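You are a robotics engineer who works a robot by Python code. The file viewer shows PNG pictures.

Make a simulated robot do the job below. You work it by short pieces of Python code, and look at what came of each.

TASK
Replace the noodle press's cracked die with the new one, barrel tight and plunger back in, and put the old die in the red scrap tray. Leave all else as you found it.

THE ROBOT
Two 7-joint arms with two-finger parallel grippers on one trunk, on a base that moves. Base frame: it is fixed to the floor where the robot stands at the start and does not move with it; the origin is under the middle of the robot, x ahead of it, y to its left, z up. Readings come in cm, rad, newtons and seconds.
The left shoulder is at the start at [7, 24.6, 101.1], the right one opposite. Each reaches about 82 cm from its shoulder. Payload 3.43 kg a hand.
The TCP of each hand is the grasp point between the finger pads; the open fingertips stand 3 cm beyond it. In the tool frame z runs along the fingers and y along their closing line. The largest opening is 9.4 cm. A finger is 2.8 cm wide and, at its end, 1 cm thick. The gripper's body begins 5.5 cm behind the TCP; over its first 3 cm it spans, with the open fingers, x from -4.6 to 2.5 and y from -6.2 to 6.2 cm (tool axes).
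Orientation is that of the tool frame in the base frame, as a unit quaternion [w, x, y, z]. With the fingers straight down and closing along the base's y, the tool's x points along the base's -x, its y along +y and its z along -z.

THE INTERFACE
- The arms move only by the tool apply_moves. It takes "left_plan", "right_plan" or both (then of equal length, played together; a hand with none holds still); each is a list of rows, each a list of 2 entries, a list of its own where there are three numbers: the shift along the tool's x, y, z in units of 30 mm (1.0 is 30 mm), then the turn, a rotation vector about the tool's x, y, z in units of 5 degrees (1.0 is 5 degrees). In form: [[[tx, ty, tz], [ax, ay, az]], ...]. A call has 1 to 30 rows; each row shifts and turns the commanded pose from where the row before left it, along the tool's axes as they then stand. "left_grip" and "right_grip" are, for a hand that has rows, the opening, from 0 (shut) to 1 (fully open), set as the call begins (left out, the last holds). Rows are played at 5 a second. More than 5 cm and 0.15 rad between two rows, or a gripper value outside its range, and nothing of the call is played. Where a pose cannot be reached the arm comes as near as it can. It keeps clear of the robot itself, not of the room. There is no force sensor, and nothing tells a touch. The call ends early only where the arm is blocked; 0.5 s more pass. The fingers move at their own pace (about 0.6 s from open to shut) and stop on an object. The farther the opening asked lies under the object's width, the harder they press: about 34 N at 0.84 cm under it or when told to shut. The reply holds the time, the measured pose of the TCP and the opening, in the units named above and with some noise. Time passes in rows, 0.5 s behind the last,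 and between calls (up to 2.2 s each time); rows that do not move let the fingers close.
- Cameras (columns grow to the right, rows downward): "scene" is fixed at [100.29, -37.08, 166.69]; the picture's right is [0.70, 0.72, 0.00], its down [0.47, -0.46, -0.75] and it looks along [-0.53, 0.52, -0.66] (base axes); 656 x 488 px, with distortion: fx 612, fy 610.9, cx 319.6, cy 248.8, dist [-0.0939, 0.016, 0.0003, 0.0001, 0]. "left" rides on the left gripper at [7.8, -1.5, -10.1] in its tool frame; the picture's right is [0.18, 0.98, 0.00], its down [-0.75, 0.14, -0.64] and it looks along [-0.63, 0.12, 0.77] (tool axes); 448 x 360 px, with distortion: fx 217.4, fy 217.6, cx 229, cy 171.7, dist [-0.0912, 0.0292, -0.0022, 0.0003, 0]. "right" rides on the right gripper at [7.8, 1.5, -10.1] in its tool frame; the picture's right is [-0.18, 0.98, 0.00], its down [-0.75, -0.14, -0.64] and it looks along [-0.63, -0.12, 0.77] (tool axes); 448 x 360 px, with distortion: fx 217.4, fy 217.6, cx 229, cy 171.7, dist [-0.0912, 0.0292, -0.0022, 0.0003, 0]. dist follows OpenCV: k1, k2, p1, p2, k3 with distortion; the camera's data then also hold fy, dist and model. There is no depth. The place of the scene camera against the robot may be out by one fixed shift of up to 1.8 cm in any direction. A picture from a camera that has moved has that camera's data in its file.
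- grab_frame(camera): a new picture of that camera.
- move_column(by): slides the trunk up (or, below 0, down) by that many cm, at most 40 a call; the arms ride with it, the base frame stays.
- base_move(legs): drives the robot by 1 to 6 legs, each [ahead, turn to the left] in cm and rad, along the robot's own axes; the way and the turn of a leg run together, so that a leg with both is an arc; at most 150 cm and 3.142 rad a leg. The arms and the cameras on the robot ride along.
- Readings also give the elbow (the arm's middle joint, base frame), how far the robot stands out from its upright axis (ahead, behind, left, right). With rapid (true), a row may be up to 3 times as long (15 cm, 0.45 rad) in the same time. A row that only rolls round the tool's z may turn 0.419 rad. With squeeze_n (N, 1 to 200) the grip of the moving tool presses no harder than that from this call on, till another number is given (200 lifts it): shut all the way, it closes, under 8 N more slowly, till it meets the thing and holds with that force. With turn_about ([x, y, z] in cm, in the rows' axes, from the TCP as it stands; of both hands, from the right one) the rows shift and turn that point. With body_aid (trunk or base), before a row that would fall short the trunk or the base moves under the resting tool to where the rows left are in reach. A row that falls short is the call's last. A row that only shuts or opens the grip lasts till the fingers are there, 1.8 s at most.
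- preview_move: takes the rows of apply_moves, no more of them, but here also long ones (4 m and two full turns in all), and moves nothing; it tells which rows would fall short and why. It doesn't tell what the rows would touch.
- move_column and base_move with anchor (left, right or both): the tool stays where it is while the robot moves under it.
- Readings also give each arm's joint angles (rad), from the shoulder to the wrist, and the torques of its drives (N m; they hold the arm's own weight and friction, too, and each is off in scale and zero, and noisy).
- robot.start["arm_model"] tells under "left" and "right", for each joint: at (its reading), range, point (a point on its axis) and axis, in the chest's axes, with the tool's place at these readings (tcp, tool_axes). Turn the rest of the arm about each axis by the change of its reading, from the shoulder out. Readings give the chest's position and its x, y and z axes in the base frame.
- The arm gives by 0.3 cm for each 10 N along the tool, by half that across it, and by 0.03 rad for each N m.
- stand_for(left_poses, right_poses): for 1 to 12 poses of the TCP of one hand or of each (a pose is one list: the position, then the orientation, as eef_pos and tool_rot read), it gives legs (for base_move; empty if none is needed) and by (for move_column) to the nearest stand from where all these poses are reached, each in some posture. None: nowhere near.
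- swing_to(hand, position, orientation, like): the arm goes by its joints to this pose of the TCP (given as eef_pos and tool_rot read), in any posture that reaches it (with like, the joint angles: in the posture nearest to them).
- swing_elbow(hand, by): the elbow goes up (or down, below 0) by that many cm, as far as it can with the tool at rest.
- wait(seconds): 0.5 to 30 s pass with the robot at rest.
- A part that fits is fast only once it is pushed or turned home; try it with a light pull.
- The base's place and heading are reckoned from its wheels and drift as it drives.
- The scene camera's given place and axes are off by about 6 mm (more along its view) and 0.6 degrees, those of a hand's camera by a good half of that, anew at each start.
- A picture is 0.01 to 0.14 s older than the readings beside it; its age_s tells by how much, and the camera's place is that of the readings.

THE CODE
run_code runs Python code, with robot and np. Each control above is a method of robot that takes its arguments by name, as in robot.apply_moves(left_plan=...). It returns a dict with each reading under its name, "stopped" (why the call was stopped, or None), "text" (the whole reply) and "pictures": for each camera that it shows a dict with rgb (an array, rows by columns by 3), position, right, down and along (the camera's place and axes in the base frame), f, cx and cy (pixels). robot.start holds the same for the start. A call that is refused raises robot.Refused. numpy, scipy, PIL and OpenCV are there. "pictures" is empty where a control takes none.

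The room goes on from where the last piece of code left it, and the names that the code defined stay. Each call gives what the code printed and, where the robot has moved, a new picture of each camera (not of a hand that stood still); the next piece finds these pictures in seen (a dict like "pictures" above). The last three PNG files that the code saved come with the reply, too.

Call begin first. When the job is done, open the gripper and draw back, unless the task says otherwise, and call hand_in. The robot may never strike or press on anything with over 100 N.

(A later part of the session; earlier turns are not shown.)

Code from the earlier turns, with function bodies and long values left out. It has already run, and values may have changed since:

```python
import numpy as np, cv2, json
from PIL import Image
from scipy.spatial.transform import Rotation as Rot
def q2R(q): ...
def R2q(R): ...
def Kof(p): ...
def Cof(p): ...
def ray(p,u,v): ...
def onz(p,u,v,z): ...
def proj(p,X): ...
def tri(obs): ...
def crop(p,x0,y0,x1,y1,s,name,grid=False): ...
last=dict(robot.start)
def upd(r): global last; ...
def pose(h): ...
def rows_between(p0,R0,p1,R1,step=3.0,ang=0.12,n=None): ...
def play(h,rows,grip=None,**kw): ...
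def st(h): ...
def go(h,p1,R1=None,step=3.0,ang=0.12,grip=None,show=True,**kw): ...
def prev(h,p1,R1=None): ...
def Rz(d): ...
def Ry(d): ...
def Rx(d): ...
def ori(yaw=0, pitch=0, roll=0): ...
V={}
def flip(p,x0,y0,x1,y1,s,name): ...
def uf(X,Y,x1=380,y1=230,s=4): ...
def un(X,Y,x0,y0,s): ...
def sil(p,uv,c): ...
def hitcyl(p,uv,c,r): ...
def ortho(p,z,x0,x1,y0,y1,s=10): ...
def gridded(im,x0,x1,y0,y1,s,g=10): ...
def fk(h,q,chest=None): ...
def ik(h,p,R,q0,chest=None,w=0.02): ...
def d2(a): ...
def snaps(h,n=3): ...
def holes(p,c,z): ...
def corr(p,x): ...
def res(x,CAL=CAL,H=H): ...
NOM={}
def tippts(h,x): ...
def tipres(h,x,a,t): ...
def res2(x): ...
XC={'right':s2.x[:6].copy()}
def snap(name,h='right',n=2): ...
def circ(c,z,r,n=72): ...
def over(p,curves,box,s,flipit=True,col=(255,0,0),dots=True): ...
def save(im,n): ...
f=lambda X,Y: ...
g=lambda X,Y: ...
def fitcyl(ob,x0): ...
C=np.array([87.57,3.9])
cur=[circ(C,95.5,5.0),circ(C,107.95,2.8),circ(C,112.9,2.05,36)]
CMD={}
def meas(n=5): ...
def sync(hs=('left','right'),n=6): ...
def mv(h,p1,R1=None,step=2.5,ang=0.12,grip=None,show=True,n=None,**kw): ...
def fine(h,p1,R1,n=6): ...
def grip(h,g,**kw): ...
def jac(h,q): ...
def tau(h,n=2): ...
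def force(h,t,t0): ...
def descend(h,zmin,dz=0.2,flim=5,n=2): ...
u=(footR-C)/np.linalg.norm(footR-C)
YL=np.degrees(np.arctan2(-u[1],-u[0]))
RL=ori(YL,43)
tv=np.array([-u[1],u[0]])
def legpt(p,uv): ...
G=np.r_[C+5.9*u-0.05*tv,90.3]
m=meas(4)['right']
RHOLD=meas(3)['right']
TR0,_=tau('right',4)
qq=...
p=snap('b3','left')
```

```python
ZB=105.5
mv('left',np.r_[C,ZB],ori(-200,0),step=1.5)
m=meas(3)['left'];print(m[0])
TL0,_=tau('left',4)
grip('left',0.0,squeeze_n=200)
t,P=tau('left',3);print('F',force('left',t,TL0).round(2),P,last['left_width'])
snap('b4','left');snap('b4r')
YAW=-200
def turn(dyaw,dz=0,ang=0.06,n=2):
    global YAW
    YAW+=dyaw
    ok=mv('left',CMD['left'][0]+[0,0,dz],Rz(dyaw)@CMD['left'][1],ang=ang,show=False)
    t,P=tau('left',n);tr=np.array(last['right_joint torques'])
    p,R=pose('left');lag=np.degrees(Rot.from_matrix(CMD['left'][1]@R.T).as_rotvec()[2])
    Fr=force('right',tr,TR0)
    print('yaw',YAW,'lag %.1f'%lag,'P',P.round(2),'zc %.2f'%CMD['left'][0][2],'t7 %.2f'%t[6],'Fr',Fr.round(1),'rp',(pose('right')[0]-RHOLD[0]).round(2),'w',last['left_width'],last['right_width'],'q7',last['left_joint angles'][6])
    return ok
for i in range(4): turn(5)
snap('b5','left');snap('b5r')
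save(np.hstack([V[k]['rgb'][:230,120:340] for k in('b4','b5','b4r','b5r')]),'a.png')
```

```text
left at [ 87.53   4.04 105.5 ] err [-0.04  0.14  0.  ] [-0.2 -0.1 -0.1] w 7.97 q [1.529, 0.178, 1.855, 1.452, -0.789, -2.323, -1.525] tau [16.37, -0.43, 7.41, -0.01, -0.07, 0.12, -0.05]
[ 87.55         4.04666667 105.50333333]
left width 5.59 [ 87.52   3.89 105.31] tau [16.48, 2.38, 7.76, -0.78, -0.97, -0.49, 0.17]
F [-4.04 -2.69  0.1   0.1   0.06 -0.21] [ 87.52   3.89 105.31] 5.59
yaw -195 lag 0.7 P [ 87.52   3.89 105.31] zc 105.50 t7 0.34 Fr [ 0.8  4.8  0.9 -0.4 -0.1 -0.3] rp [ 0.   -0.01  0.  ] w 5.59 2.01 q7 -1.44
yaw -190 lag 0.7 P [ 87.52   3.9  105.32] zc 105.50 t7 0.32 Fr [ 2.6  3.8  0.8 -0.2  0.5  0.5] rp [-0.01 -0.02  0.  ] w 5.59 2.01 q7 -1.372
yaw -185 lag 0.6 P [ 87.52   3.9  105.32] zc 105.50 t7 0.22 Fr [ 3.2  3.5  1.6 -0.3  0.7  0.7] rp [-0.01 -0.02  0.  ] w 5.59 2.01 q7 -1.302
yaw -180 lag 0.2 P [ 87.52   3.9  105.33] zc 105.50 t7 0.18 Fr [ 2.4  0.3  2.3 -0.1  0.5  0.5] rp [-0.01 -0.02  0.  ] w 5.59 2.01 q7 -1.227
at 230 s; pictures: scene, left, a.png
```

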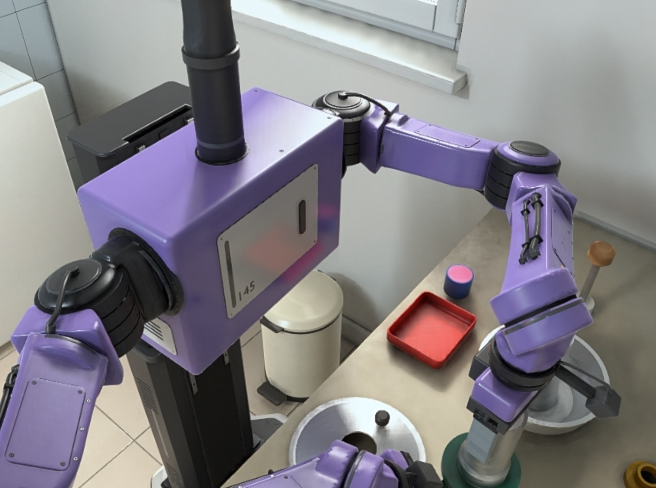

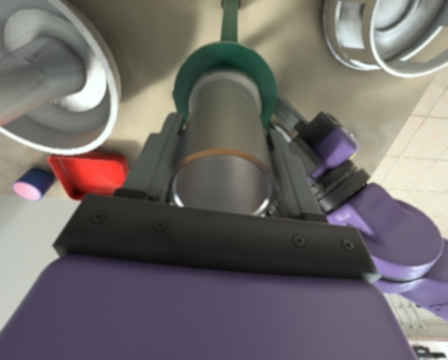

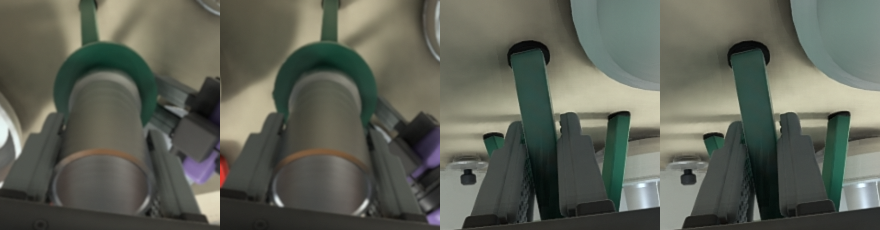

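```python
for i in range(10):
    dz=float(np.clip(pose('left')[0][2]+0.21-CMD['left'][0][2],-0.05,0.08))
    if not turn(20,dz,ang=0.1): break
snap('b6','left');snap('b6r');st('left')
```

```text
yaw -160 lag 0.1 P [ 87.52   3.91 105.34] zc 105.54 t7 0.00 Fr [ 2.7 -0.2  3.  -0.1  0.6  0.6] rp [-0.01 -0.03  0.  ] w 5.59 2.01 q7 -0.93
yaw -140 lag 0.1 P [ 87.51   3.91 105.36] zc 105.55 t7 0.06 Fr [ 2.5  3.4  1.5 -0.1  0.4  0.5] rp [-0.01 -0.03  0.  ] w 5.59 2.01 q7 -0.637
yaw -120 lag -0.2 P [ 87.54   3.89 105.57] zc 105.57 t7 0.05 Fr [ 0.9  3.3  0.   0.5 -0.6 -0.4] rp [-0.01 -0.03  0.  ] w 5.59 2.01 q7 -0.332
yaw -100 lag -0.2 P [ 87.54   3.89 105.6 ] zc 105.65 t7 -0.02 Fr [ 1.3  1.4  0.5  0.3 -0.2  0.1] rp [-0.02 -0.03  0.  ] w 5.58 2.01 q7 -0.031
yaw -80 lag -0.1 P [ 87.54   3.9  105.62] zc 105.73 t7 -0.04 Fr [-2.6  2.9 -0.3  0.1 -0.4 -0.4] rp [-0.01 -0.02  0.  ] w 5.58 2.01 q7 0.26
yaw -60 lag 0.2 P [ 87.43   3.99 105.62] zc 105.81 t7 -0.01 Fr [-1.   2.3  2.3 -0.4  0.4  0.1] rp [ 0.   -0.02  0.  ] w 5.58 2.01 q7 0.552
yaw -40 lag -0.1 P [ 87.43   3.99 105.65] zc 105.83 t7 -0.04 Fr [0.7 0.3 1.4 0.3 0.8 1.1] rp [ 0.01 -0.02  0.  ] w 5.58 2.01 q7 0.848
yaw -20 lag 0.0 P [ 87.43   3.99 105.66] zc 105.86 t7 0.01 Fr [-2.5  1.3  1.7  0.  -0.3 -0.4] rp [ 0.01 -0.02  0.  ] w 5.58 2.01 q7 1.136
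yaw 0 lag -0.0 P [ 87.45   3.97 105.62] zc 105.87 t7 0.03 Fr [ 1.  -3.4  1.9  0.4  0.6  0.9] rp [ 0.01 -0.02  0.  ] w 5.58 2.01 q7 1.426
yaw 20 lag -0.3 P [ 87.45   3.97 105.64] zc 105.83 t7 0.03 Fr [ 0.9  2.5  0.7 -0.5  0.2 -0.1] rp [ 0.01 -0.01  0.  ] w 5.58 2.01 q7 1.709
left pos [ 87.45   3.97 105.64] x [-0.938 -0.347  0.002] z [-0.002 -0.002 -1.   ] w 5.58 q [2.236, 0.079, 1.03, 1.442, -0.365, -1.531, 1.709] tau [17.33, 5.56, 6.61, -6.54, -0.54, 0.45, -0.03] elbow [65.54, 28.44, 132.44]
at 247 s; pictures: scene, left
```

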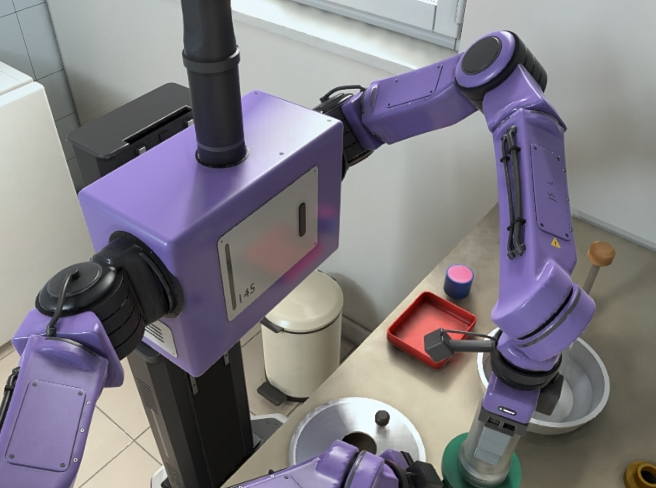

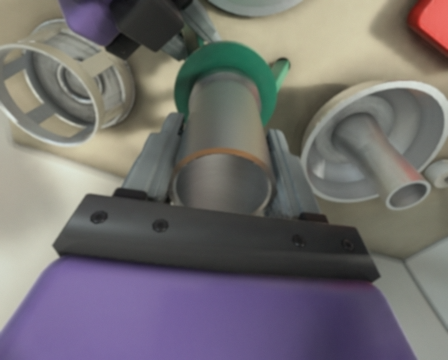

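```python
t0,P0=tau('left',3);tr0,_=tau('right',3)
for i in range(3):
    mv('left',CMD['left'][0]+[0,0,0.15],show=False)
    t,P=tau('left',2);tr,Pr=tau('right',2)
    print('zc %.2f'%CMD['left'][0][2],P.round(2),'FL',force('left',t,t0)[:3].round(1),'FR',force('right',tr,tr0)[:3].round(1),Pr.round(2))
    if force('left',t,t0)[2]<-7: break
```

```text
zc 105.98 [ 87.46   3.98 105.65] FL [ 0.9 -0.5 -1.8] FR [-0.   1.5 -0.5] [85.12 -1.56 90.39]
zc 106.13 [ 87.47   3.97 105.66] FL [-1.1 -0.2 -6.8] FR [-1.4  0.2  0.9] [85.13 -1.56 90.4 ]
left at [ 87.48   3.97 105.66] err [-0.09  0.07 -0.62] [-0.1  0.1  0.1] w 5.58 q [2.238, 0.079, 1.028, 1.442, -0.363, -1.531, 1.709] tau [21.51, 7.81, 8.34, -9.42, -0.42, -0.07, -0.1]
zc 106.28 [ 87.49   3.98 105.66] FL [  0.9  -2.6 -10.4] FR [-0.9  0.1  1.8] [85.16 -1.56 90.41]
at 253 s; pictures: scene
```

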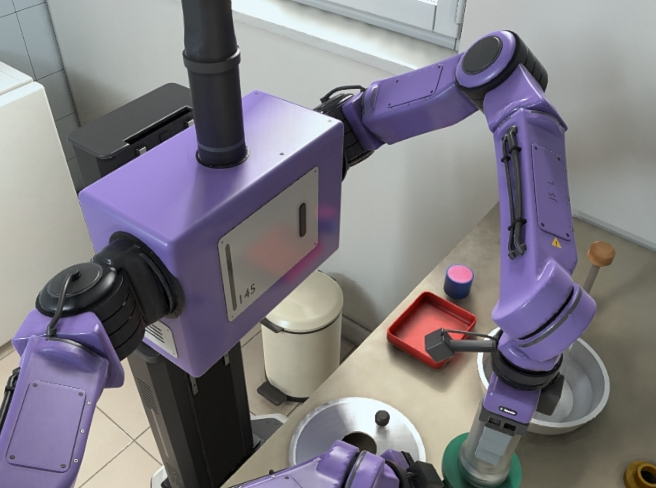

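```python
mv('left',np.r_[C,105.75],show=False)
def rewind(yaw,z=None):
    global YAW
    grip('left',0.8)
    z=CMD['left'][0][2] if z is None else z
    n=int(np.ceil(abs(yaw-YAW)/100))
    for y in np.linspace(YAW,yaw,n+1)[1:]:
        mv('left',np.r_[C,z],ori(y,0),ang=0.2,show=False)
    YAW=yaw
    mv('left',np.r_[C,z],ori(yaw,0),show=False)
    print('rewound',pose('left')[0],last['left_joint angles'])
    grip('left',0.0)
TOT=220
rewind(-200)
snap('b7','left')
for i in range(11):
    if not turn(20,0.025,ang=0.1,n=1): break
    TOT+=20
snap('b8','left');st('left')
```

```text
left width 7.58 [ 87.41   3.88 105.84] tau [14.07, 3.74, 5.2, -5.06, 0.03, 0.01, 0.0]
rewound [ 87.47   3.95 105.76] [1.56, 0.175, 1.845, 1.443, -0.754, -2.328, -1.522]
left width 5.63 [ 87.47   3.91 105.74] tau [15.91, -0.26, 7.17, -0.24, 0.07, -0.13, 0.01]
yaw -180 lag 0.1 P [ 87.47   3.9  105.76] zc 105.78 t7 0.06 Fr [ 2.8  2.4  1.8 -0.3  0.7  0.6] rp [ 0.03 -0.02  0.  ] w 5.63 2.01 q7 -1.216
yaw -160 lag 0.2 P [ 87.46   4.08 105.87] zc 105.80 t7 0.10 Fr [ 1.3  0.4  2.4 -0.1  0.5  0.5] rp [ 0.03 -0.02  0.  ] w 5.63 2.01 q7 -0.941
yaw -140 lag 0.2 P [ 87.46   4.07 105.88] zc 105.83 t7 0.03 Fr [ 3.1  0.2  1.4 -0.2  0.7  0.6] rp [ 0.03 -0.02  0.  ] w 5.63 2.01 q7 -0.644
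yaw -120 lag 0.2 P [ 87.47   4.06 105.9 ] zc 105.85 t7 0.05 Fr [-0.6  3.3  0.4 -0.2 -0.5 -0.7] rp [ 0.03 -0.02  0.  ] w 5.63 2.01 q7 -0.346
yaw -100 lag -0.2 P [ 87.48   4.06 105.92] zc 105.88 t7 0.08 Fr [-0.9  3.3  0.9 -0.3 -0.4 -0.6] rp [ 0.03 -0.02  0.  ] w 5.63 2.01 q7 -0.045
yaw -80 lag 0.2 P [ 87.45   4.   105.8 ] zc 105.90 t7 0.05 Fr [-0.8  4.4  0.6 -0.3 -0.5 -0.7] rp [ 0.02 -0.03  0.  ] w 5.63 2.01 q7 0.248
yaw -60 lag 0.3 P [ 87.46   4.   105.82] zc 105.93 t7 0.05 Fr [-1.1  4.3  0.3 -0.3 -0.5 -0.7] rp [ 0.02 -0.03  0.  ] w 5.63 2.01 q7 0.543
yaw -40 lag 0.1 P [ 87.47   4.01 105.84] zc 105.95 t7 0.07 Fr [ 1.5  0.6  3.2 -0.5  0.9  0.6] rp [ 0.02 -0.03  0.  ] w 5.63 2.01 q7 0.836
yaw -20 lag 0.3 P [ 87.47   4.02 105.85] zc 105.98 t7 0.04 Fr [ 2.5  1.4  1.9 -0.2  0.9  0.9] rp [ 0.02 -0.03  0.  ] w 5.63 2.01 q7 1.122
yaw 0 lag 0.2 P [ 87.58   3.82 105.93] zc 106.00 t7 0.09 Fr [1.3 1.1 1.6 0.  0.7 0.9] rp [ 0.02 -0.03  0.  ] w 5.63 2.01 q7 1.414
yaw 20 lag 0.4 P [ 87.58   3.83 105.95] zc 106.03 t7 0.07 Fr [ 1.4  1.4  1.6 -0.1  0.8  0.9] rp [ 0.02 -0.03  0.  ] w 5.63 2.01 q7 1.698
left pos [ 87.58   3.83 105.95] x [-0.942 -0.335 -0.002] z [ 0.002  0.    -1.   ] w 5.63 q [2.244, 0.079, 1.025, 1.442, -0.363, -1.529, 1.698] tau [18.25, 5.44, 6.17, -7.01, -0.06, -0.29, 0.07] elbow [65.29, 28.42, 132.43]
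at 275 s; pictures: scene
```

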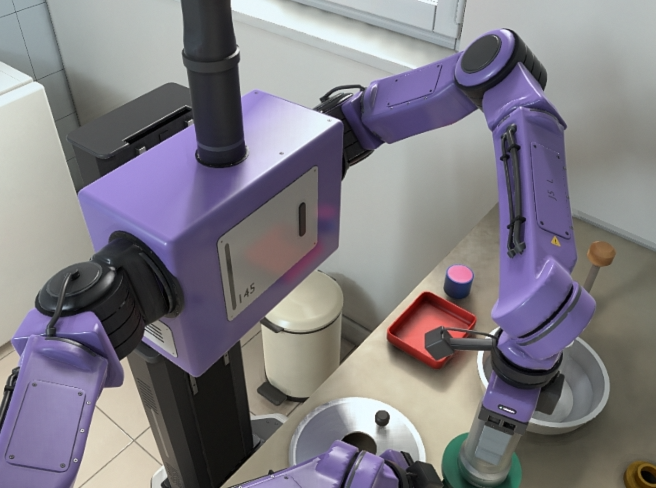

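```python
def pulltest(N=3,dz=0.15):
    z0=CMD['left'][0][2]
    t0,P0=tau('left',3)
    for i in range(N):
        mv('left',CMD['left'][0]+[0,0,dz],show=False)
        t,P=tau('left',2);F=force('left',t,t0)
        print('zc %.2f'%CMD['left'][0][2],P.round(2),'FL',F[:3].round(1))
        if F[2]<-7:
            mv('left',np.r_[CMD['left'][0][:2],z0],show=False); return False
    return True
print(pulltest(4))
```

```text
zc 106.18 [ 87.58   3.84 105.95] FL [ 1.7 -1.8 -4.2]
zc 106.33 [ 87.62   3.87 105.96] FL [ 1.3 -1.9 -6.5]
zc 106.48 [ 87.56   3.98 106.  ] FL [ -1.5   2.4 -12.8]
False
at 279 s; pictures: scene
```

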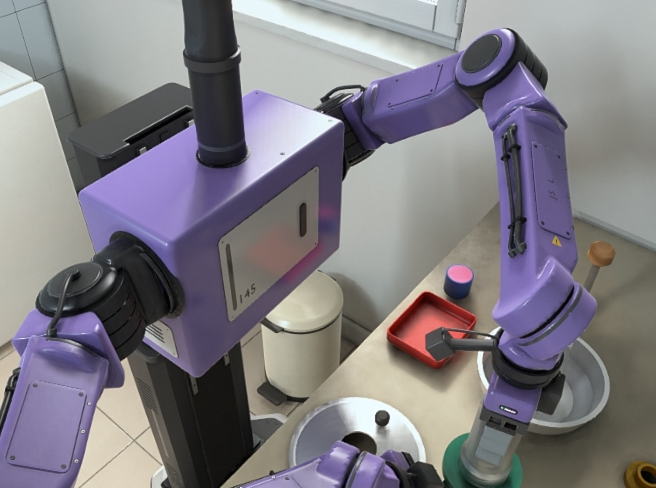

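```python
rewind(-200,105.8)
snap('b9','left')
mv('left',CMD['left'][0]+[0,0,0.2],show=False)
for i in range(11):
    if not turn(20,0.02,ang=0.1,n=1): break
    TOT+=20
print(TOT,pulltest(4))
```

```text
left width 7.49 [ 87.54   4.09 106.15] tau [14.29, 4.26, 5.29, -5.17, -0.03, 0.11, -0.09]
rewound [ 87.58   3.93 106.04] [1.573, 0.173, 1.838, 1.436, -0.744, -2.325, -1.524]
left width 5.57 [ 87.6    3.89 106.07] tau [16.29, 1.17, 7.71, 0.13, -0.02, -0.19, -0.08]
yaw -180 lag 0.2 P [ 87.58   3.89 105.99] zc 106.02 t7 0.11 Fr [ 2.1  3.4  0.9 -0.5  0.  -0.3] rp [ 0.12 -0.05  0.16] w 5.57 2.01 q7 -1.234
yaw -160 lag 0.1 P [ 87.58   3.88 106.  ] zc 106.04 t7 0.05 Fr [ 0.9 -1.3  3.2  0.1  0.1  0.1] rp [ 0.12 -0.05  0.16] w 5.57 2.01 q7 -0.942
yaw -140 lag 0.2 P [ 87.59   3.87 106.02] zc 106.06 t7 0.11 Fr [ 3.6  2.3  1.9 -0.3  0.3  0.1] rp [ 0.12 -0.05  0.16] w 5.57 2.01 q7 -0.653
yaw -120 lag 0.3 P [ 87.57   3.87 106.04] zc 106.08 t7 0.06 Fr [ 1.7  2.9  0.9 -0.1 -0.  -0.1] rp [ 0.07 -0.15  0.06] w 5.57 2.01 q7 -0.351
yaw -100 lag 0.1 P [ 87.61   3.92 106.12] zc 106.10 t7 0.04 Fr [ 1.1  5.3  1.  -0.4 -0.3 -0.6] rp [ 0.07 -0.15  0.05] w 5.57 2.01 q7 -0.056
yaw -80 lag 0.2 P [ 87.61   3.92 106.14] zc 106.12 t7 0.05 Fr [ 2.8  0.7  2.1 -0.2  0.4  0.3] rp [ 0.06 -0.16  0.05] w 5.57 2.01 q7 0.253
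yaw -60 lag 0.0 P [ 87.62   3.93 106.16] zc 106.14 t7 0.02 Fr [ 0.6 -1.1  3.4 -0.   0.4  0.4] rp [ 0.06 -0.16  0.05] w 5.57 2.01 q7 0.552
yaw -40 lag -0.0 P [ 87.67   4.   106.18] zc 106.16 t7 0.04 Fr [ 1.4  2.8  2.2 -0.5  0.4  0.1] rp [ 0.05 -0.16  0.05] w 5.57 2.01 q7 0.846
yaw -20 lag 0.0 P [ 87.7    4.   106.19] zc 106.18 t7 0.07 Fr [ 1.7 -0.2  2.4 -0.1  0.2  0. ] rp [ 0.06 -0.16  0.05] w 5.57 2.01 q7 1.133
yaw 0 lag 0.3 P [ 87.69   4.01 106.2 ] zc 106.20 t7 0.01 Fr [ 4.1  1.2  1.5 -0.2  0.8  0.8] rp [ 0.06 -0.16  0.05] w 5.57 2.01 q7 1.415
yaw 20 lag 0.2 P [ 87.69   4.02 106.22] zc 106.22 t7 0.13 Fr [ 3.8 -0.5  1.9 -0.2  0.9  0.9] rp [ 0.06 -0.16  0.05] w 5.57 2.01 q7 1.705
zc 106.37 [ 87.69   4.02 106.22] FL [ 1.5 -1.5 -3.7]
zc 106.52 [ 87.66   4.01 106.22] FL [ 2.  -0.9 -5.8]
zc 106.67 [ 87.69   4.01 106.22] FL [-3.2  1.6 -9.6]
660 False
at 305 s; pictures: scene
```

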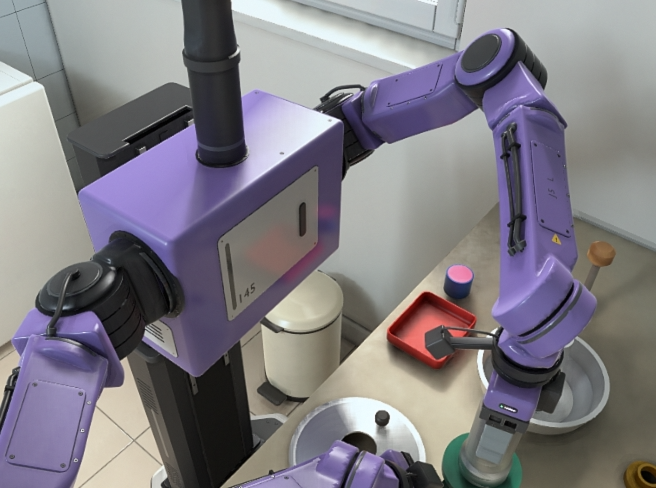

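```python
rewind(-200,105.9)
snap('b10','left')
mv('left',CMD['left'][0]+[0,0,0.3],show=False)
for i in range(11):
    if not turn(20,0.02,ang=0.1,n=1): break
    TOT+=20
print(TOT,pulltest(4))
```

```text
left width 7.58 [ 87.49   3.87 106.2 ] tau [14.11, 3.54, 5.34, -5.35, 0.09, 0.05, -0.05]
rewound [ 87.51   3.92 105.98] [1.573, 0.171, 1.843, 1.435, -0.735, -2.339, -1.518]
left width 5.51 [ 87.53   3.86 105.96] tau [15.09, 0.92, 7.27, 0.43, 0.1, -0.04, -0.06]
yaw -180 lag 0.1 P [ 87.53   3.84 105.98] zc 106.22 t7 0.01 Fr [ 3.6  0.5 -0.2 -0.1  0.5  0.4] rp [ 0.05 -0.16  0.05] w 5.51 2.01 q7 -1.229
yaw -160 lag 0.4 P [ 87.53   3.83 106.  ] zc 106.24 t7 0.03 Fr [ 1.2 -0.9  1.9 -0.6  0.7  0.2] rp [ 0.05 -0.16  0.05] w 5.51 2.01 q7 -0.937
yaw -140 lag 0.1 P [ 87.53   3.82 106.02] zc 106.26 t7 0.07 Fr [ 1.1 -0.4  2.7 -0.5  0.7  0.3] rp [ 0.05 -0.16  0.04] w 5.51 2.01 q7 -0.646
yaw -120 lag 0.2 P [ 87.5    3.88 106.04] zc 106.28 t7 -0.03 Fr [-0.5 -1.6  2.4  0.1  0.1  0.1] rp [ 0.05 -0.16  0.04] w 5.51 2.01 q7 -0.347
yaw -100 lag 0.2 P [ 87.49   3.84 106.03] zc 106.30 t7 -0.02 Fr [ 0.5 -0.3  0.6  0.4 -0.2  0. ] rp [ 0.05 -0.16  0.04] w 5.51 2.01 q7 -0.056
yaw -80 lag 0.3 P [ 87.62   3.94 106.  ] zc 106.32 t7 -0.07 Fr [ 2.3 -0.8  3.2 -0.7  1.1  0.6] rp [ 0.05 -0.16  0.04] w 5.51 2.01 q7 0.237
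yaw -60 lag 0.4 P [ 87.67   3.92 106.01] zc 106.34 t7 -0.02 Fr [ 0.3  1.5 -0.8  0.2 -0.6 -0.6] rp [ 0.05 -0.16  0.04] w 5.51 2.01 q7 0.529
yaw -40 lag -0.0 P [ 87.62   3.98 106.01] zc 106.36 t7 0.00 Fr [ 0.1  1.6 -0.7  0.4 -0.5 -0.4] rp [ 0.05 -0.16  0.04] w 5.51 2.01 q7 0.824
yaw -20 lag 0.2 P [ 87.57   3.92 106.02] zc 106.38 t7 -0.05 Fr [ 2.6  0.7  2.1 -0.6  1.   0.5] rp [ 0.05 -0.16  0.04] w 5.51 2.01 q7 1.117
yaw 0 lag 0.2 P [ 87.62   3.96 106.02] zc 106.40 t7 0.03 Fr [ 1.7 -1.4  2.3 -0.1  0.6  0.5] rp [ 0.05 -0.16  0.04] w 5.51 2.01 q7 1.403
yaw 20 lag 0.1 P [ 87.66   3.98 105.91] zc 106.42 t7 0.02 Fr [ 1.8 -2.   2.4 -0.   0.7  0.6] rp [ 0.05 -0.16  0.04] w 5.51 2.01 q7 1.689
zc 106.57 [ 87.56   4.   106.15] FL [ 2.4 -1.4  0.8]
zc 106.72 [ 87.62   4.08 106.32] FL [-1.6  1.7 -0.2]
zc 106.87 [ 87.53   3.9  106.41] FL [0.9 0.  0.1]
zc 107.02 [ 87.57   3.9  106.59] FL [ 2.1 -1.6  0.2]
880 True
at 332 s; pictures: scene, left
```

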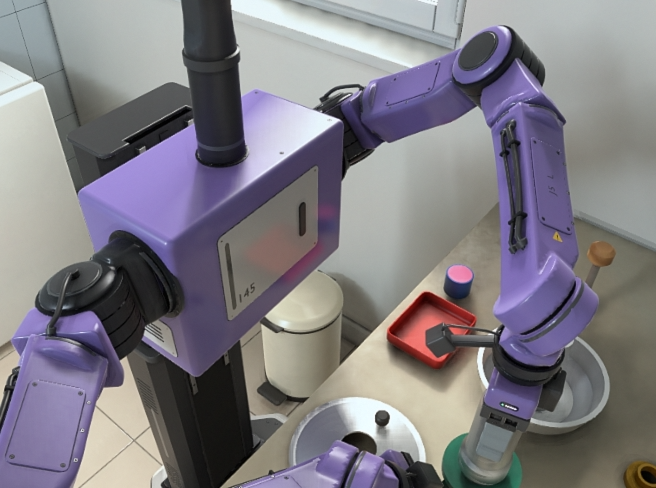

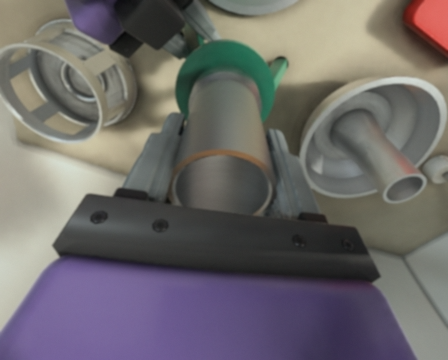

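```python
t0,_=tau('left',3)
for i in range(4):
    mv('left',CMD['left'][0]+[0,0,0.6],step=0.3,show=False)
    t,P=tau('left',2);F=force('left',t,t0);print(P.round(2),F[:3].round(1))
    if abs(F[2])>8: break
else:
    mv('left',CMD['left'][0]+[0,0,5],step=1.0)
p=snap('b11','left')
sc=robot.grab_frame(camera='scene')['pictures']['scene']
crop(sc,420,370,560,488,6,'a.png')
```

```text
[ 87.5    3.96 107.31] [ 0.3 -0.1 -0.5]
[ 87.43   3.87 108.02] [-1.2  1.1 -0.4]
[ 87.49   3.9  108.61] [-0.4  0.2 -0.1]
[ 87.47   4.01 109.1 ] [-0.3 -0.2  0.6]
left at [ 87.53   4.02 114.27] err [-0.04  0.12 -0.15] [ 0.1  0.2 -0.2] w 5.51 q [2.344, 0.063, 1.075, 1.309, -0.164, -1.763, 1.733] tau [15.89, 4.82, 5.65, -7.54, 0.04, 0.07, -0.03]
at 340 s; pictures: scene, left, a.png
```

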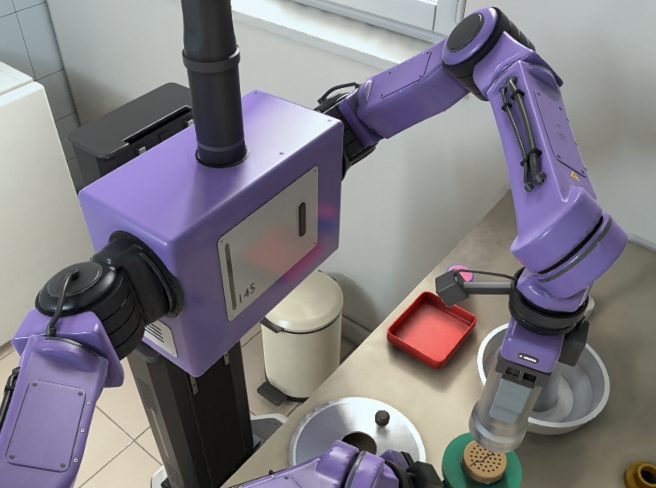

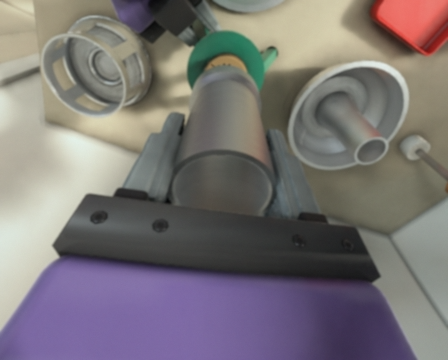

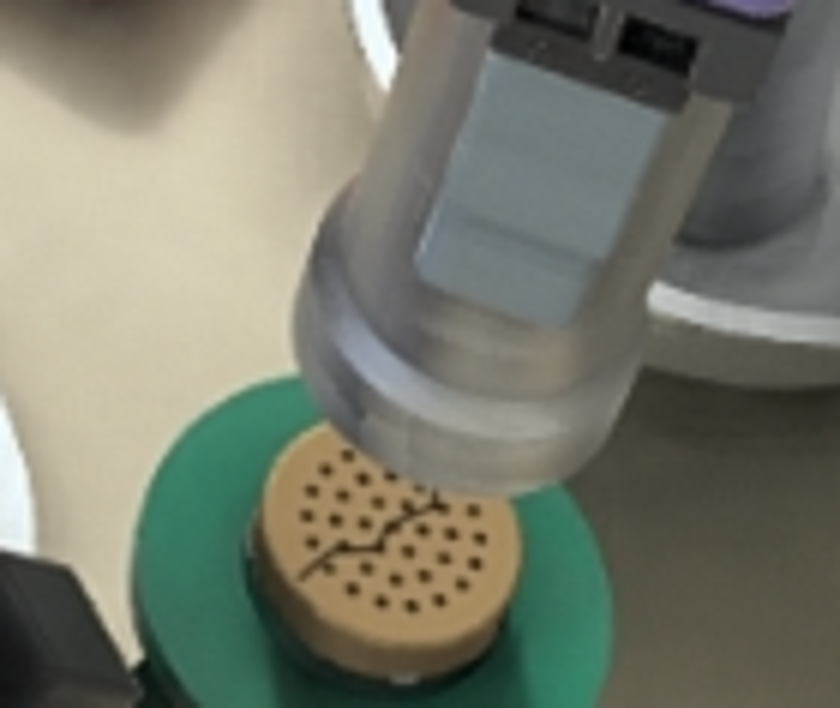

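```python
mv('left',np.r_[C,119],step=1.5,show=False)
mv('left',[90,36,120],ori(10,0))
grip('right',0.42)
mv('right',G-6*RL[:,2],RL,step=1.5)
mv('right',np.r_[C+11.5*u,100],ori(YL,35),grip=0.85)
p=snap('o1')
mv('right',np.r_[C+7*u,105],ori(YL,20))
p=snap('o2')
mv('right',np.r_[C,105],ori(YL,0))
p=snap('o3')
save(np.hstack([over(V[k],cur[:1],(170,40,300,200),4) for k in('o1','o2','o3')]),'a.png')
```

```text
left at [ 90.08  36.02 120.  ] err [0.08 0.02 0.  ] [-0.3  0.3 -0.2] w 5.51 q [2.351, 0.663, 1.0, 1.244, -0.251, -2.15, 1.222] tau [16.89, -3.58, 7.33, -4.51, 0.06, -0.01, 0.02]
right width 3.95 [85.01 -1.48 90.42] tau [11.12, -1.55, 7.98, 0.87, -0.08, 0.58, -0.04]
right at [83.66 -5.26 94.89] err [ 0.16 -0.03  0.2 ] [-0.1  0.2  0.1] w 3.95 q [1.934, 1.155, 0.939, 2.328, -1.7, -0.604, 0.414] tau [10.24, -2.85, 7.69, 0.52, 0.07, 0.49, -0.11]
right at [ 82.85  -6.73 100.23] err [-0.09 -0.1   0.23] [-0.2 -0.2 -0. ] w 7.93 q [2.142, 1.164, 0.969, 2.353, -1.319, -0.895, 0.386] tau [9.73, -3.48, 7.72, -0.84, 0.0, 0.44, -0.02]
right at [ 84.6   -2.54 105.11] err [-0.15 -0.03  0.11] [-0.3  0.  -0. ] w 7.93 q [2.25, 0.789, 1.07, 2.094, -0.885, -1.199, 0.483] tau [12.03, -1.97, 8.06, -3.16, 0.11, 0.18, -0.02]
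right at [ 87.65   3.57 105.36] err [ 0.08 -0.33  0.36] [-0.3  0.2  0.1] w 7.93 q [2.189, 0.305, 1.072, 1.611, -0.513, -1.564, 0.527] tau [15.19, 1.98, 7.29, -3.77, 0.14, -0.05, -0.06]
at 351 s; pictures: scene, right, left, a.png
```

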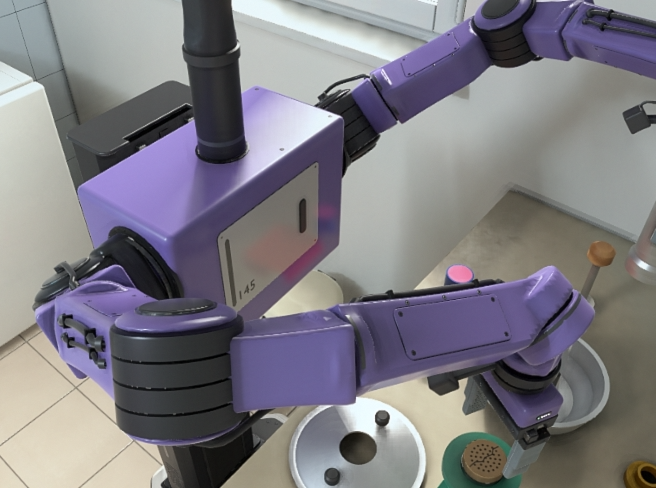

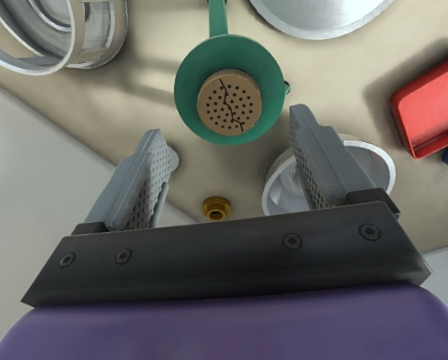

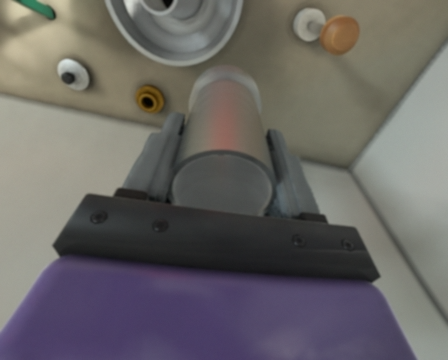

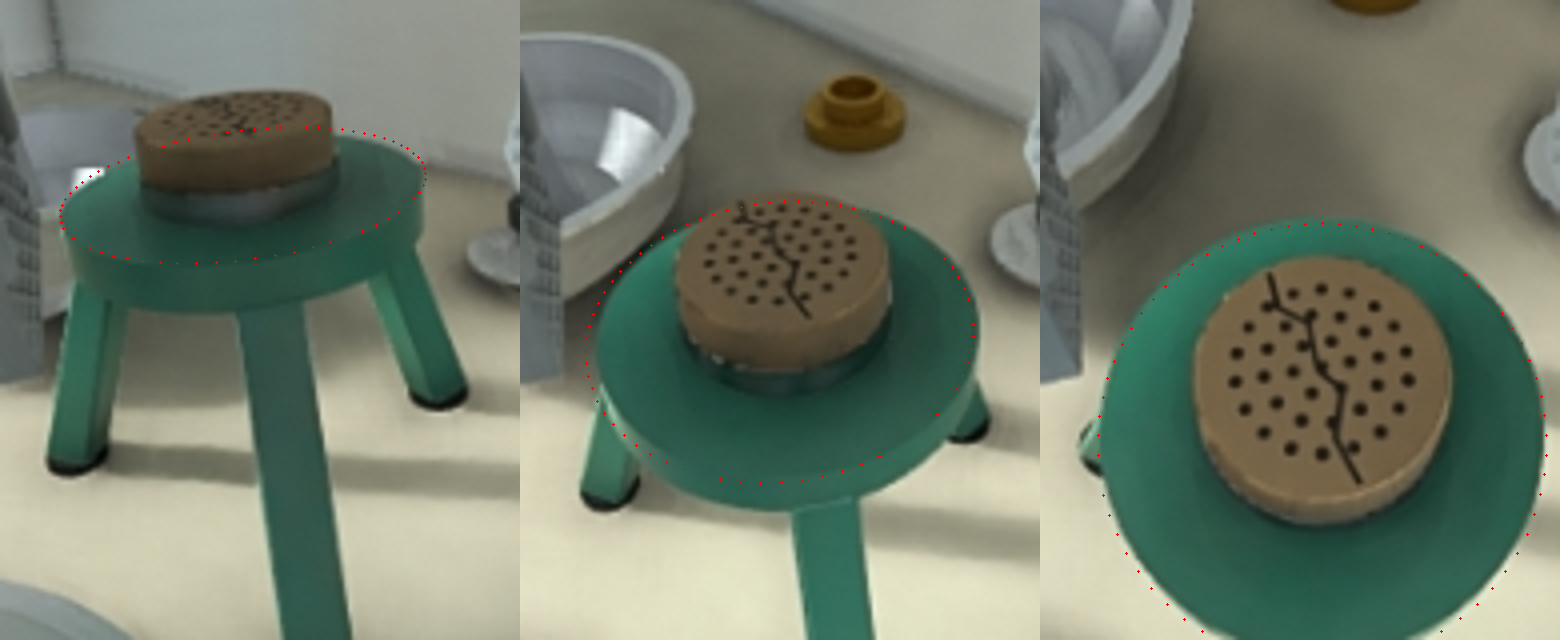

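```python
k=lambda X,Y:uf(X,Y,300,200,4)
# opposite outer holes give the centre
for name,pairs in [('o3',[((1322,289),(1322,454)),((1235,381),(1407,352)),((1237,353),(1409,380)),((1249,327),(1399,408)),((1245,409),(1394,326))])]:
    for z in (97.5,97.7,97.9):
        cs=[];rs=[]
        for a,b in pairs:
            A=onz(V[name],*k(a[0]-1040,a[1]),z);B=onz(V[name],*k(b[0]-1040,b[1]),z);cs.append((A+B)/2);rs.append(np.linalg.norm(A-B)/2)
        print(z,np.mean(cs,0).round(2),np.mean(rs).round(3))
for uv in[(135,135),(332,108),(138,178),(333,150),(140,200),(338,170)]: print(np.round(sil(V['o1'],k(*uv),C),2))
for uv in[(240,148),(240,191),(243,224)]: print(hitcyl(V['o1'],k(*uv),C,2.65).round(2))
print(tri([(V['o2'],*k(810-520,319)),(V['o3'],*k(1361-1040,482))]))
# tray corners
print([onz(V['l1'],*uv,87.5).round(1) for uv in [(222,7),(286,22),(274,74),(215,63)]])
```

```text
97.5 [87.69  4.09 97.5 ] 1.803
97.7 [87.65  4.02 97.7 ] 1.782
97.9 [87.6   3.95 97.9 ] 1.761
[ 2.71 97.33]
[ 2.64 97.4 ]
[ 2.81 96.13]
[ 2.56 96.21]
[ 2.85 95.51]
[ 2.64 95.63]
[86.38  1.53 97.35]
[86.26  1.59 96.26]
[86.24  1.61 95.38]
(array([87.10615998,  1.72338874, 97.36451044]), [0.09, 0.09])
[array([61.5, 17.1, 87.5]), array([59.6, 33.3, 87.5]), array([72.3, 35.8, 87.5]), array([74.6, 18.9, 87.5])]
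at 351 s; pictures: none, as the robot has not moved
```

```python
OD=np.array([87.62,3.95])
print(robot.preview_move(right_plan=rows_between(*CMD['right'],np.array([67,23.5,100.]),ori(80,0),4.5,0.14)+rows_between(np.array([67,23.5,100.]),ori(80,0),np.array([67,23.5,89.5]),ori(80,0),4.5,0.14))['text'])
RO=ori(YL,0)
fine('right',np.r_[OD,102],RO,3)
mv('right',np.r_[OD,99.45],RO,step=0.8,grip=0.75)
p=snap('o4');print(p['tcp'][0], p['position']-p['tcp'][1]@corr(NOM['right'],XC['right'])['position'])
cd=[circ(OD,97.55,2.65),circ(OD,96.25,2.65)]
save(over(p,cd,(130,60,330,220),5),'a.png')
sc=robot.grab_frame(camera='scene')['pictures']['scene']
crop(sc,420,370,560,488,6,'b.png')
```

```text
every row is in reach
fine right [ 0.11  0.14 -0.2 ] [ 0.28 -0.23 -0.08]
right at [87.74  4.12 99.16] err [ 0.12  0.17 -0.29] [ 0.1 -0.2 -0.1] w 7.05 q [2.087, 0.284, 1.028, 1.637, -0.663, -1.419, 0.518] tau [14.82, 0.82, 7.29, -3.59, 0.05, 0.09, -0.07]
[87.74  4.12 99.16] [87.65352969  4.06215762 99.05668964]
at 356 s; pictures: scene, right, a.png, b.png
```

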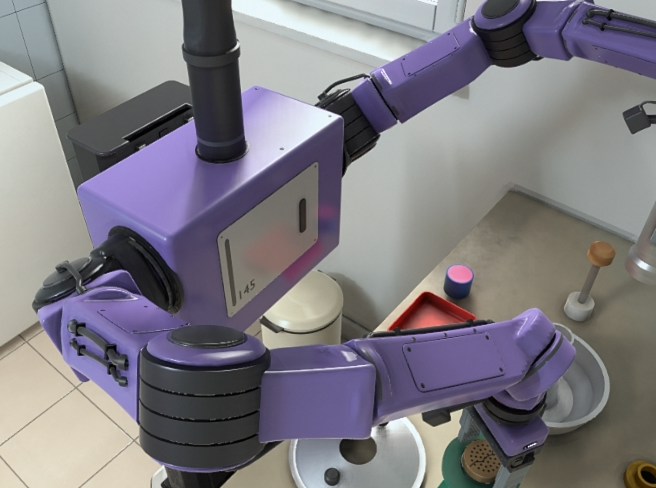

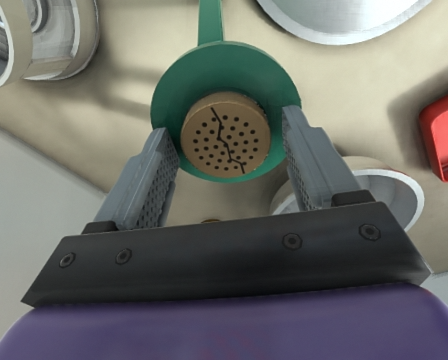

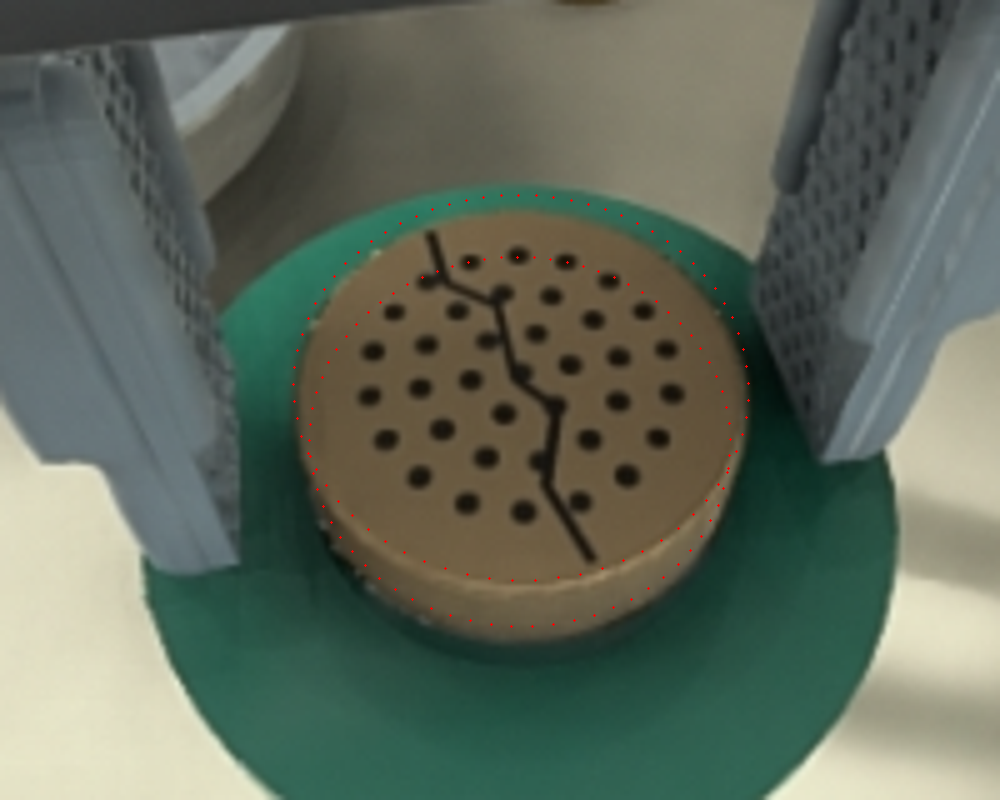

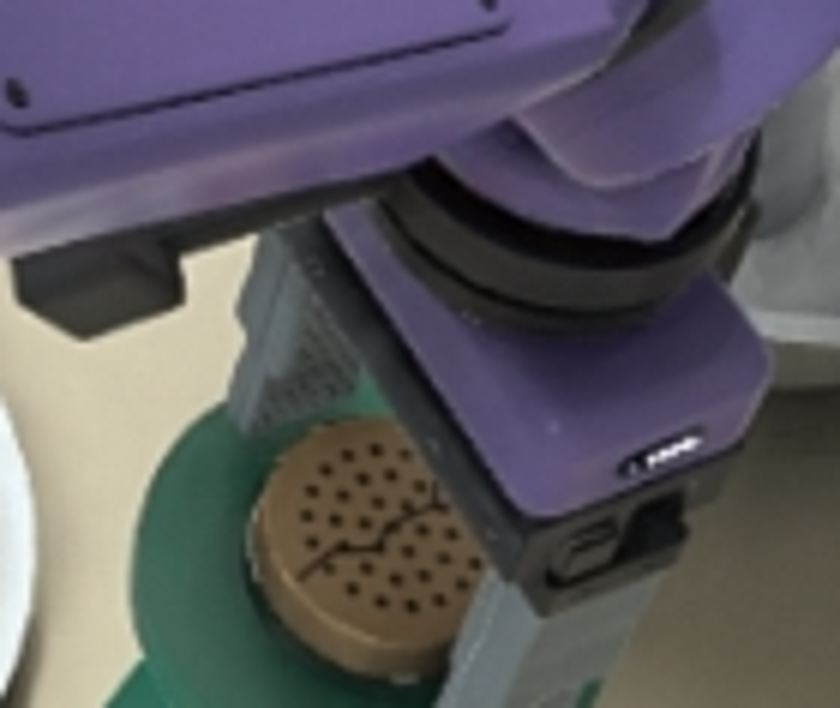

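```python
def toolcam(p,h='right'):
    q=corr(NOM[h],XC[h]);q['rgb']=p['rgb'];return q
q=toolcam(V['o4']);k5=lambda X,Y:uf(X,Y,330,220,5)
pairs=[((518,256),(524,511)),((370,396),(666,349)),((373,351),(672,394)),((394,312),(658,438)),((386,440),(644,311)),((419,476),(608,280)),((467,503),(566,262))]
for z in (1.5,1.7,1.9):
    A=np.array([[onz(q,*k5(*a),z),onz(q,*k5(*b),z)] for a,b in pairs]);print(z,A.mean((0,1)).round(2),(np.linalg.norm(A[:,0]-A[:,1],axis=1).mean()/2).round(3))
```

```text
1.5 [0.2  0.01 1.5 ] 1.756
1.7 [ 0.07 -0.01  1.7 ] 1.789
1.9 [-0.05 -0.04  1.9 ] 1.822
at 356 s; pictures: none, as the robot has not moved
```

```python
mv('right',CMD['right'][0]+[0,0,0.3]+0.1*RO[:,0],show=False)
grip('right',0.0,squeeze_n=20)
p=snap('o5');OD_GRASP=(CMD['right'][0].copy(),pose('right'),p)
t0,_=tau('right',3)
for i in range(4):
    mv('right',CMD['right'][0]+[0,0,0.3],show=False)
    t,P=tau('right',2);F=force('right',t,t0);print(P.round(2),F[:3].round(1),last['right_width'])
    if abs(F[2])>8: break
else:
    mv('right',CMD['right'][0]+[0,0,4],step=1)
p=snap('o6')
save(np.hstack([over(V[k],[],(130,20,330,220),4) for k in('o5','o6')]),'a.png')
```

```text
right width 5.33 [87.51  4.04 99.5 ] tau [14.57, 0.93, 7.45, -2.29, 0.52, 0.28, -0.03]
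[87.46  4.09 99.62] [-2.8 -1.  -3.8] 5.31
[87.51  4.18 99.91] [-3.2  0.3 -3.7] 5.31
[ 87.43   4.12 100.29] [-3.   1.  -4.2] 5.31
[ 87.4    4.12 100.56] [-3.6 -1.  -3.8] 5.31
right at [ 87.63   4.07 104.81] err [ 0.05  0.21 -0.14] [-0.  -0.2  0.1] w 5.31 q [2.182, 0.295, 1.07, 1.613, -0.529, -1.543, 0.529] tau [15.87, 1.48, 7.93, -4.81, 0.16, -0.04, -0.08]
at 364 s; pictures: scene, right, a.png
```

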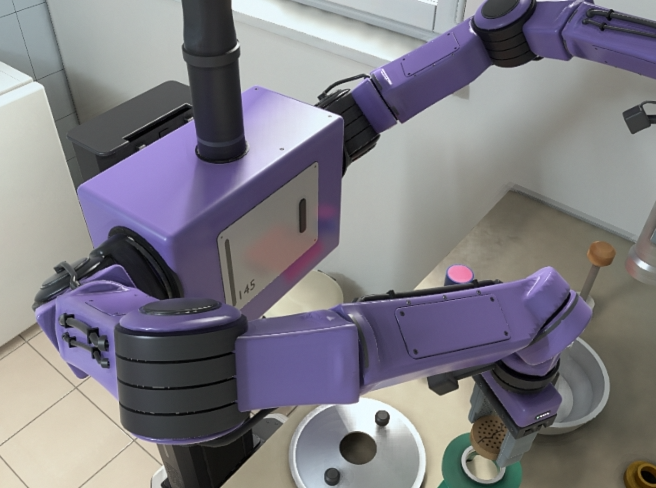

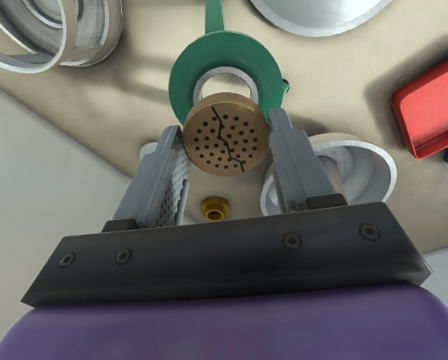

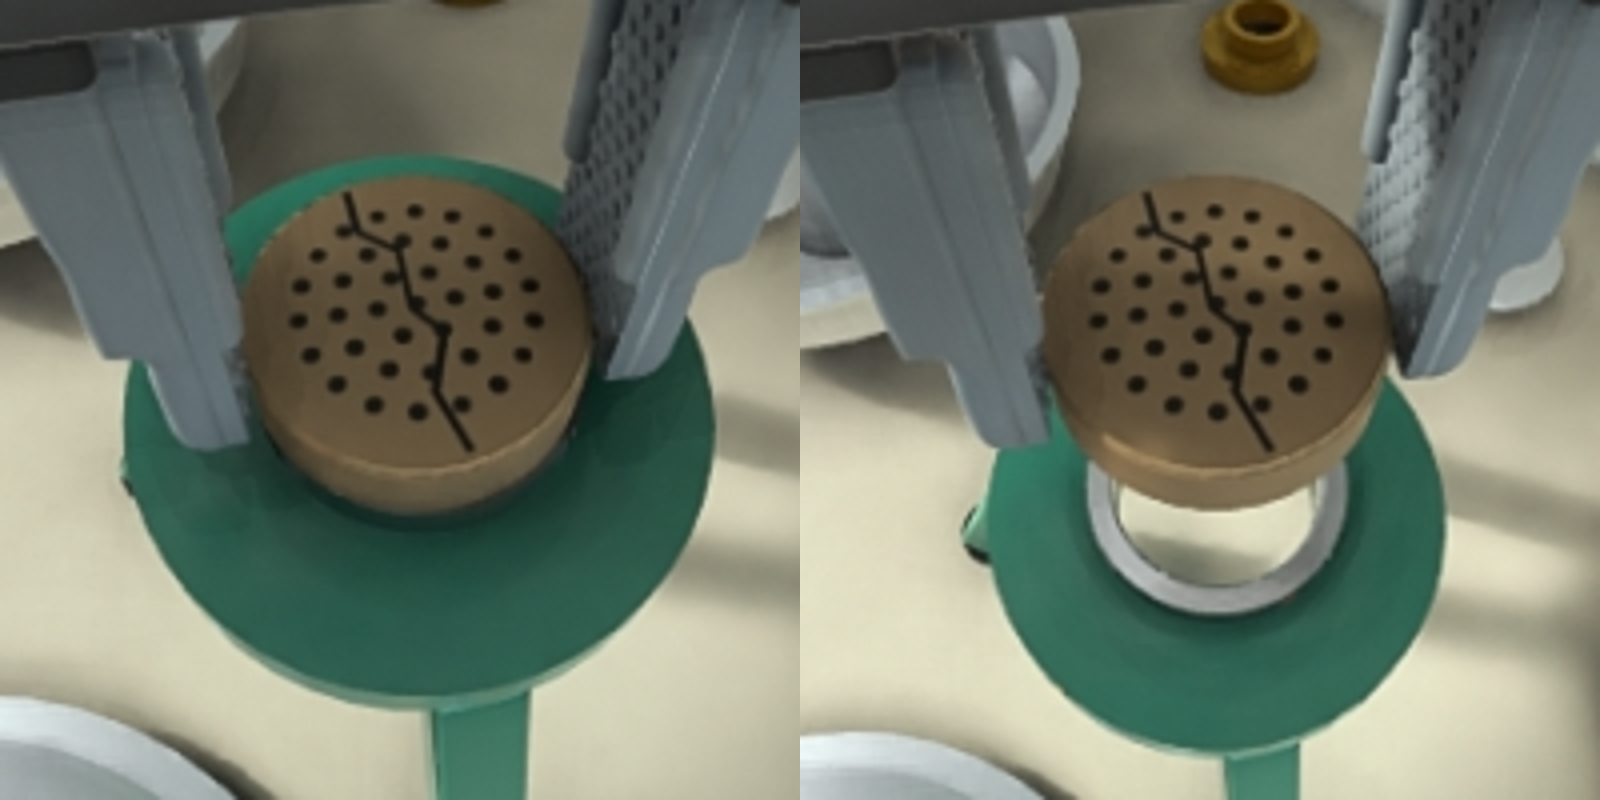

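```python
mv('right',[78,6,106],ori(80,0),show=False)
p=snap('n1')
mv('right',[70,14,104],ori(90,0))
p=snap('t1')
Image.fromarray(np.hstack([gridded(ortho(V[k],85.3,55,95,-10,40,14),55,95,-10,40,14,5) for k in('n1','t1')])).save('a.png')
```

```text
right at [ 70.06  14.19 103.67] err [ 0.06  0.19 -0.33] [ 0.2 -0.3  0. ] w 5.31 q [2.211, 0.017, 1.29, 1.806, -0.562, -1.442, 0.581] tau [11.35, 5.53, 7.63, -4.32, 0.02, 0.06, -0.02]
at 367 s; pictures: scene, right, a.png
```

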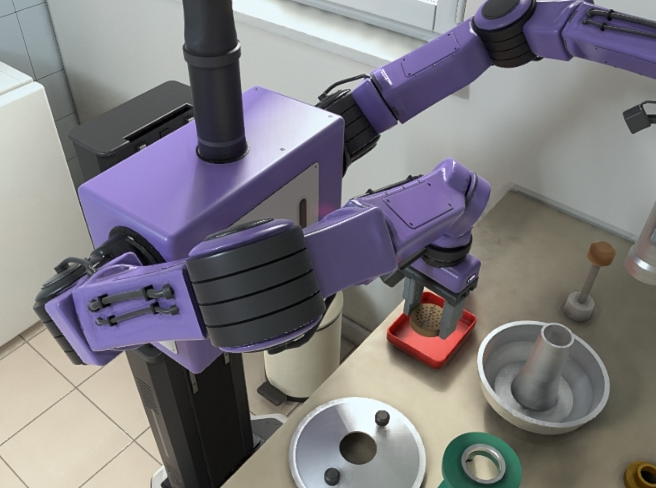

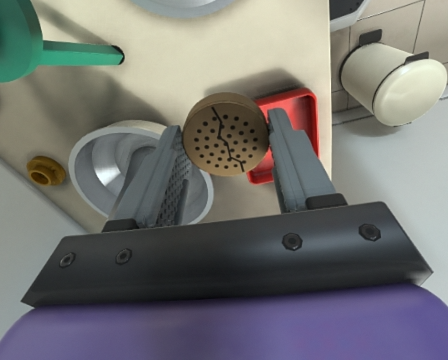

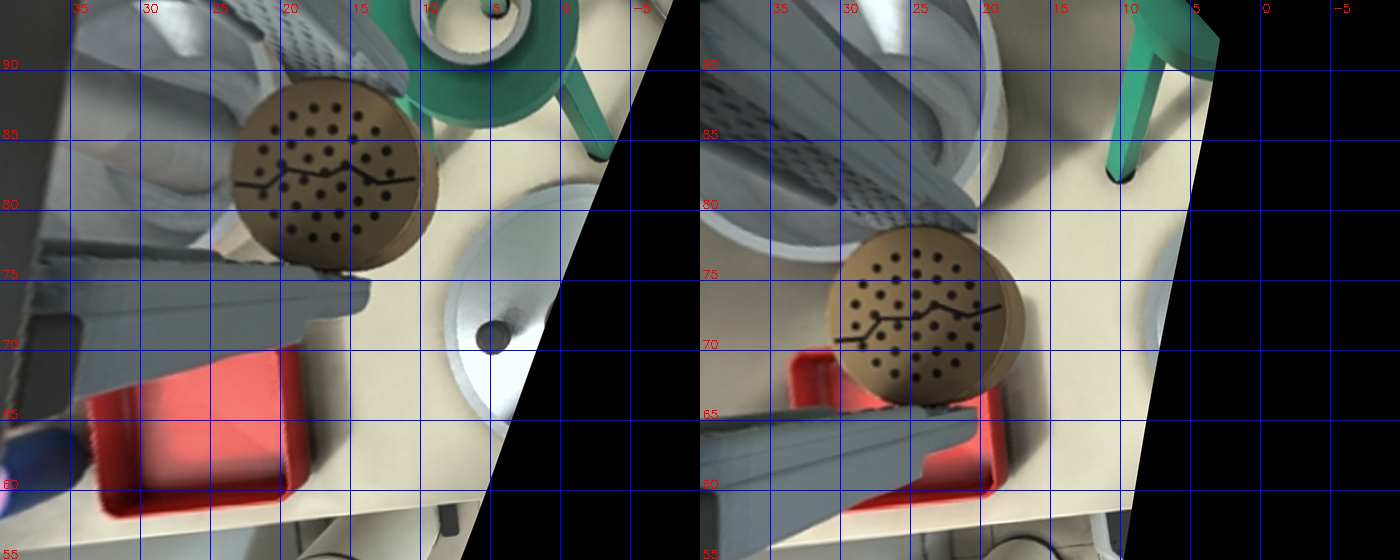

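```python
OP=np.array([68.5,13.3]);R90=ori(90,0)
mv('right',np.r_[OP,95],R90,show=False)
fine('right',np.r_[OP,90.5],R90,2)
mv('right',np.r_[OP,89.6],R90,show=False)
descend('right',87.8,0.2,3.5)
p=snap('t2')
```

```text
fine right [-0.27  0.13  0.02] [-0.08 -0.08 -0.08]
z cmd 89.40 meas [68.4  13.52 89.36] F [-0.1 -1.3  0.8] M [ 0.24 -0.03 -0.03]
z cmd 89.20 meas [68.26 13.36 89.36] F [ 0.2 -0.8  0.7] M [0.14 0.07 0.01]
z cmd 89.00 meas [68.32 13.36 89.19] F [ 0.1  1.3 -0.7] M [-0.24  0.04  0.  ]
z cmd 88.80 meas [68.31 13.42 89.02] F [ 0.3 -0.7  0.7] M [0.1  0.09 0.  ]
z cmd 88.60 meas [68.22 13.34 88.68] F [ 0.2  1.5 -0.7] M [-0.29  0.08  0.02]
z cmd 88.40 meas [68.4  13.41 88.63] F [ 0.5 -1.   2.6] M [0.22 0.16 0.01]
z cmd 88.20 meas [68.39 13.4  88.63] F [ 0.2 -1.2  9.4] M [ 0.16 -0.11 -0.04]
at 380 s; pictures: scene, right
```

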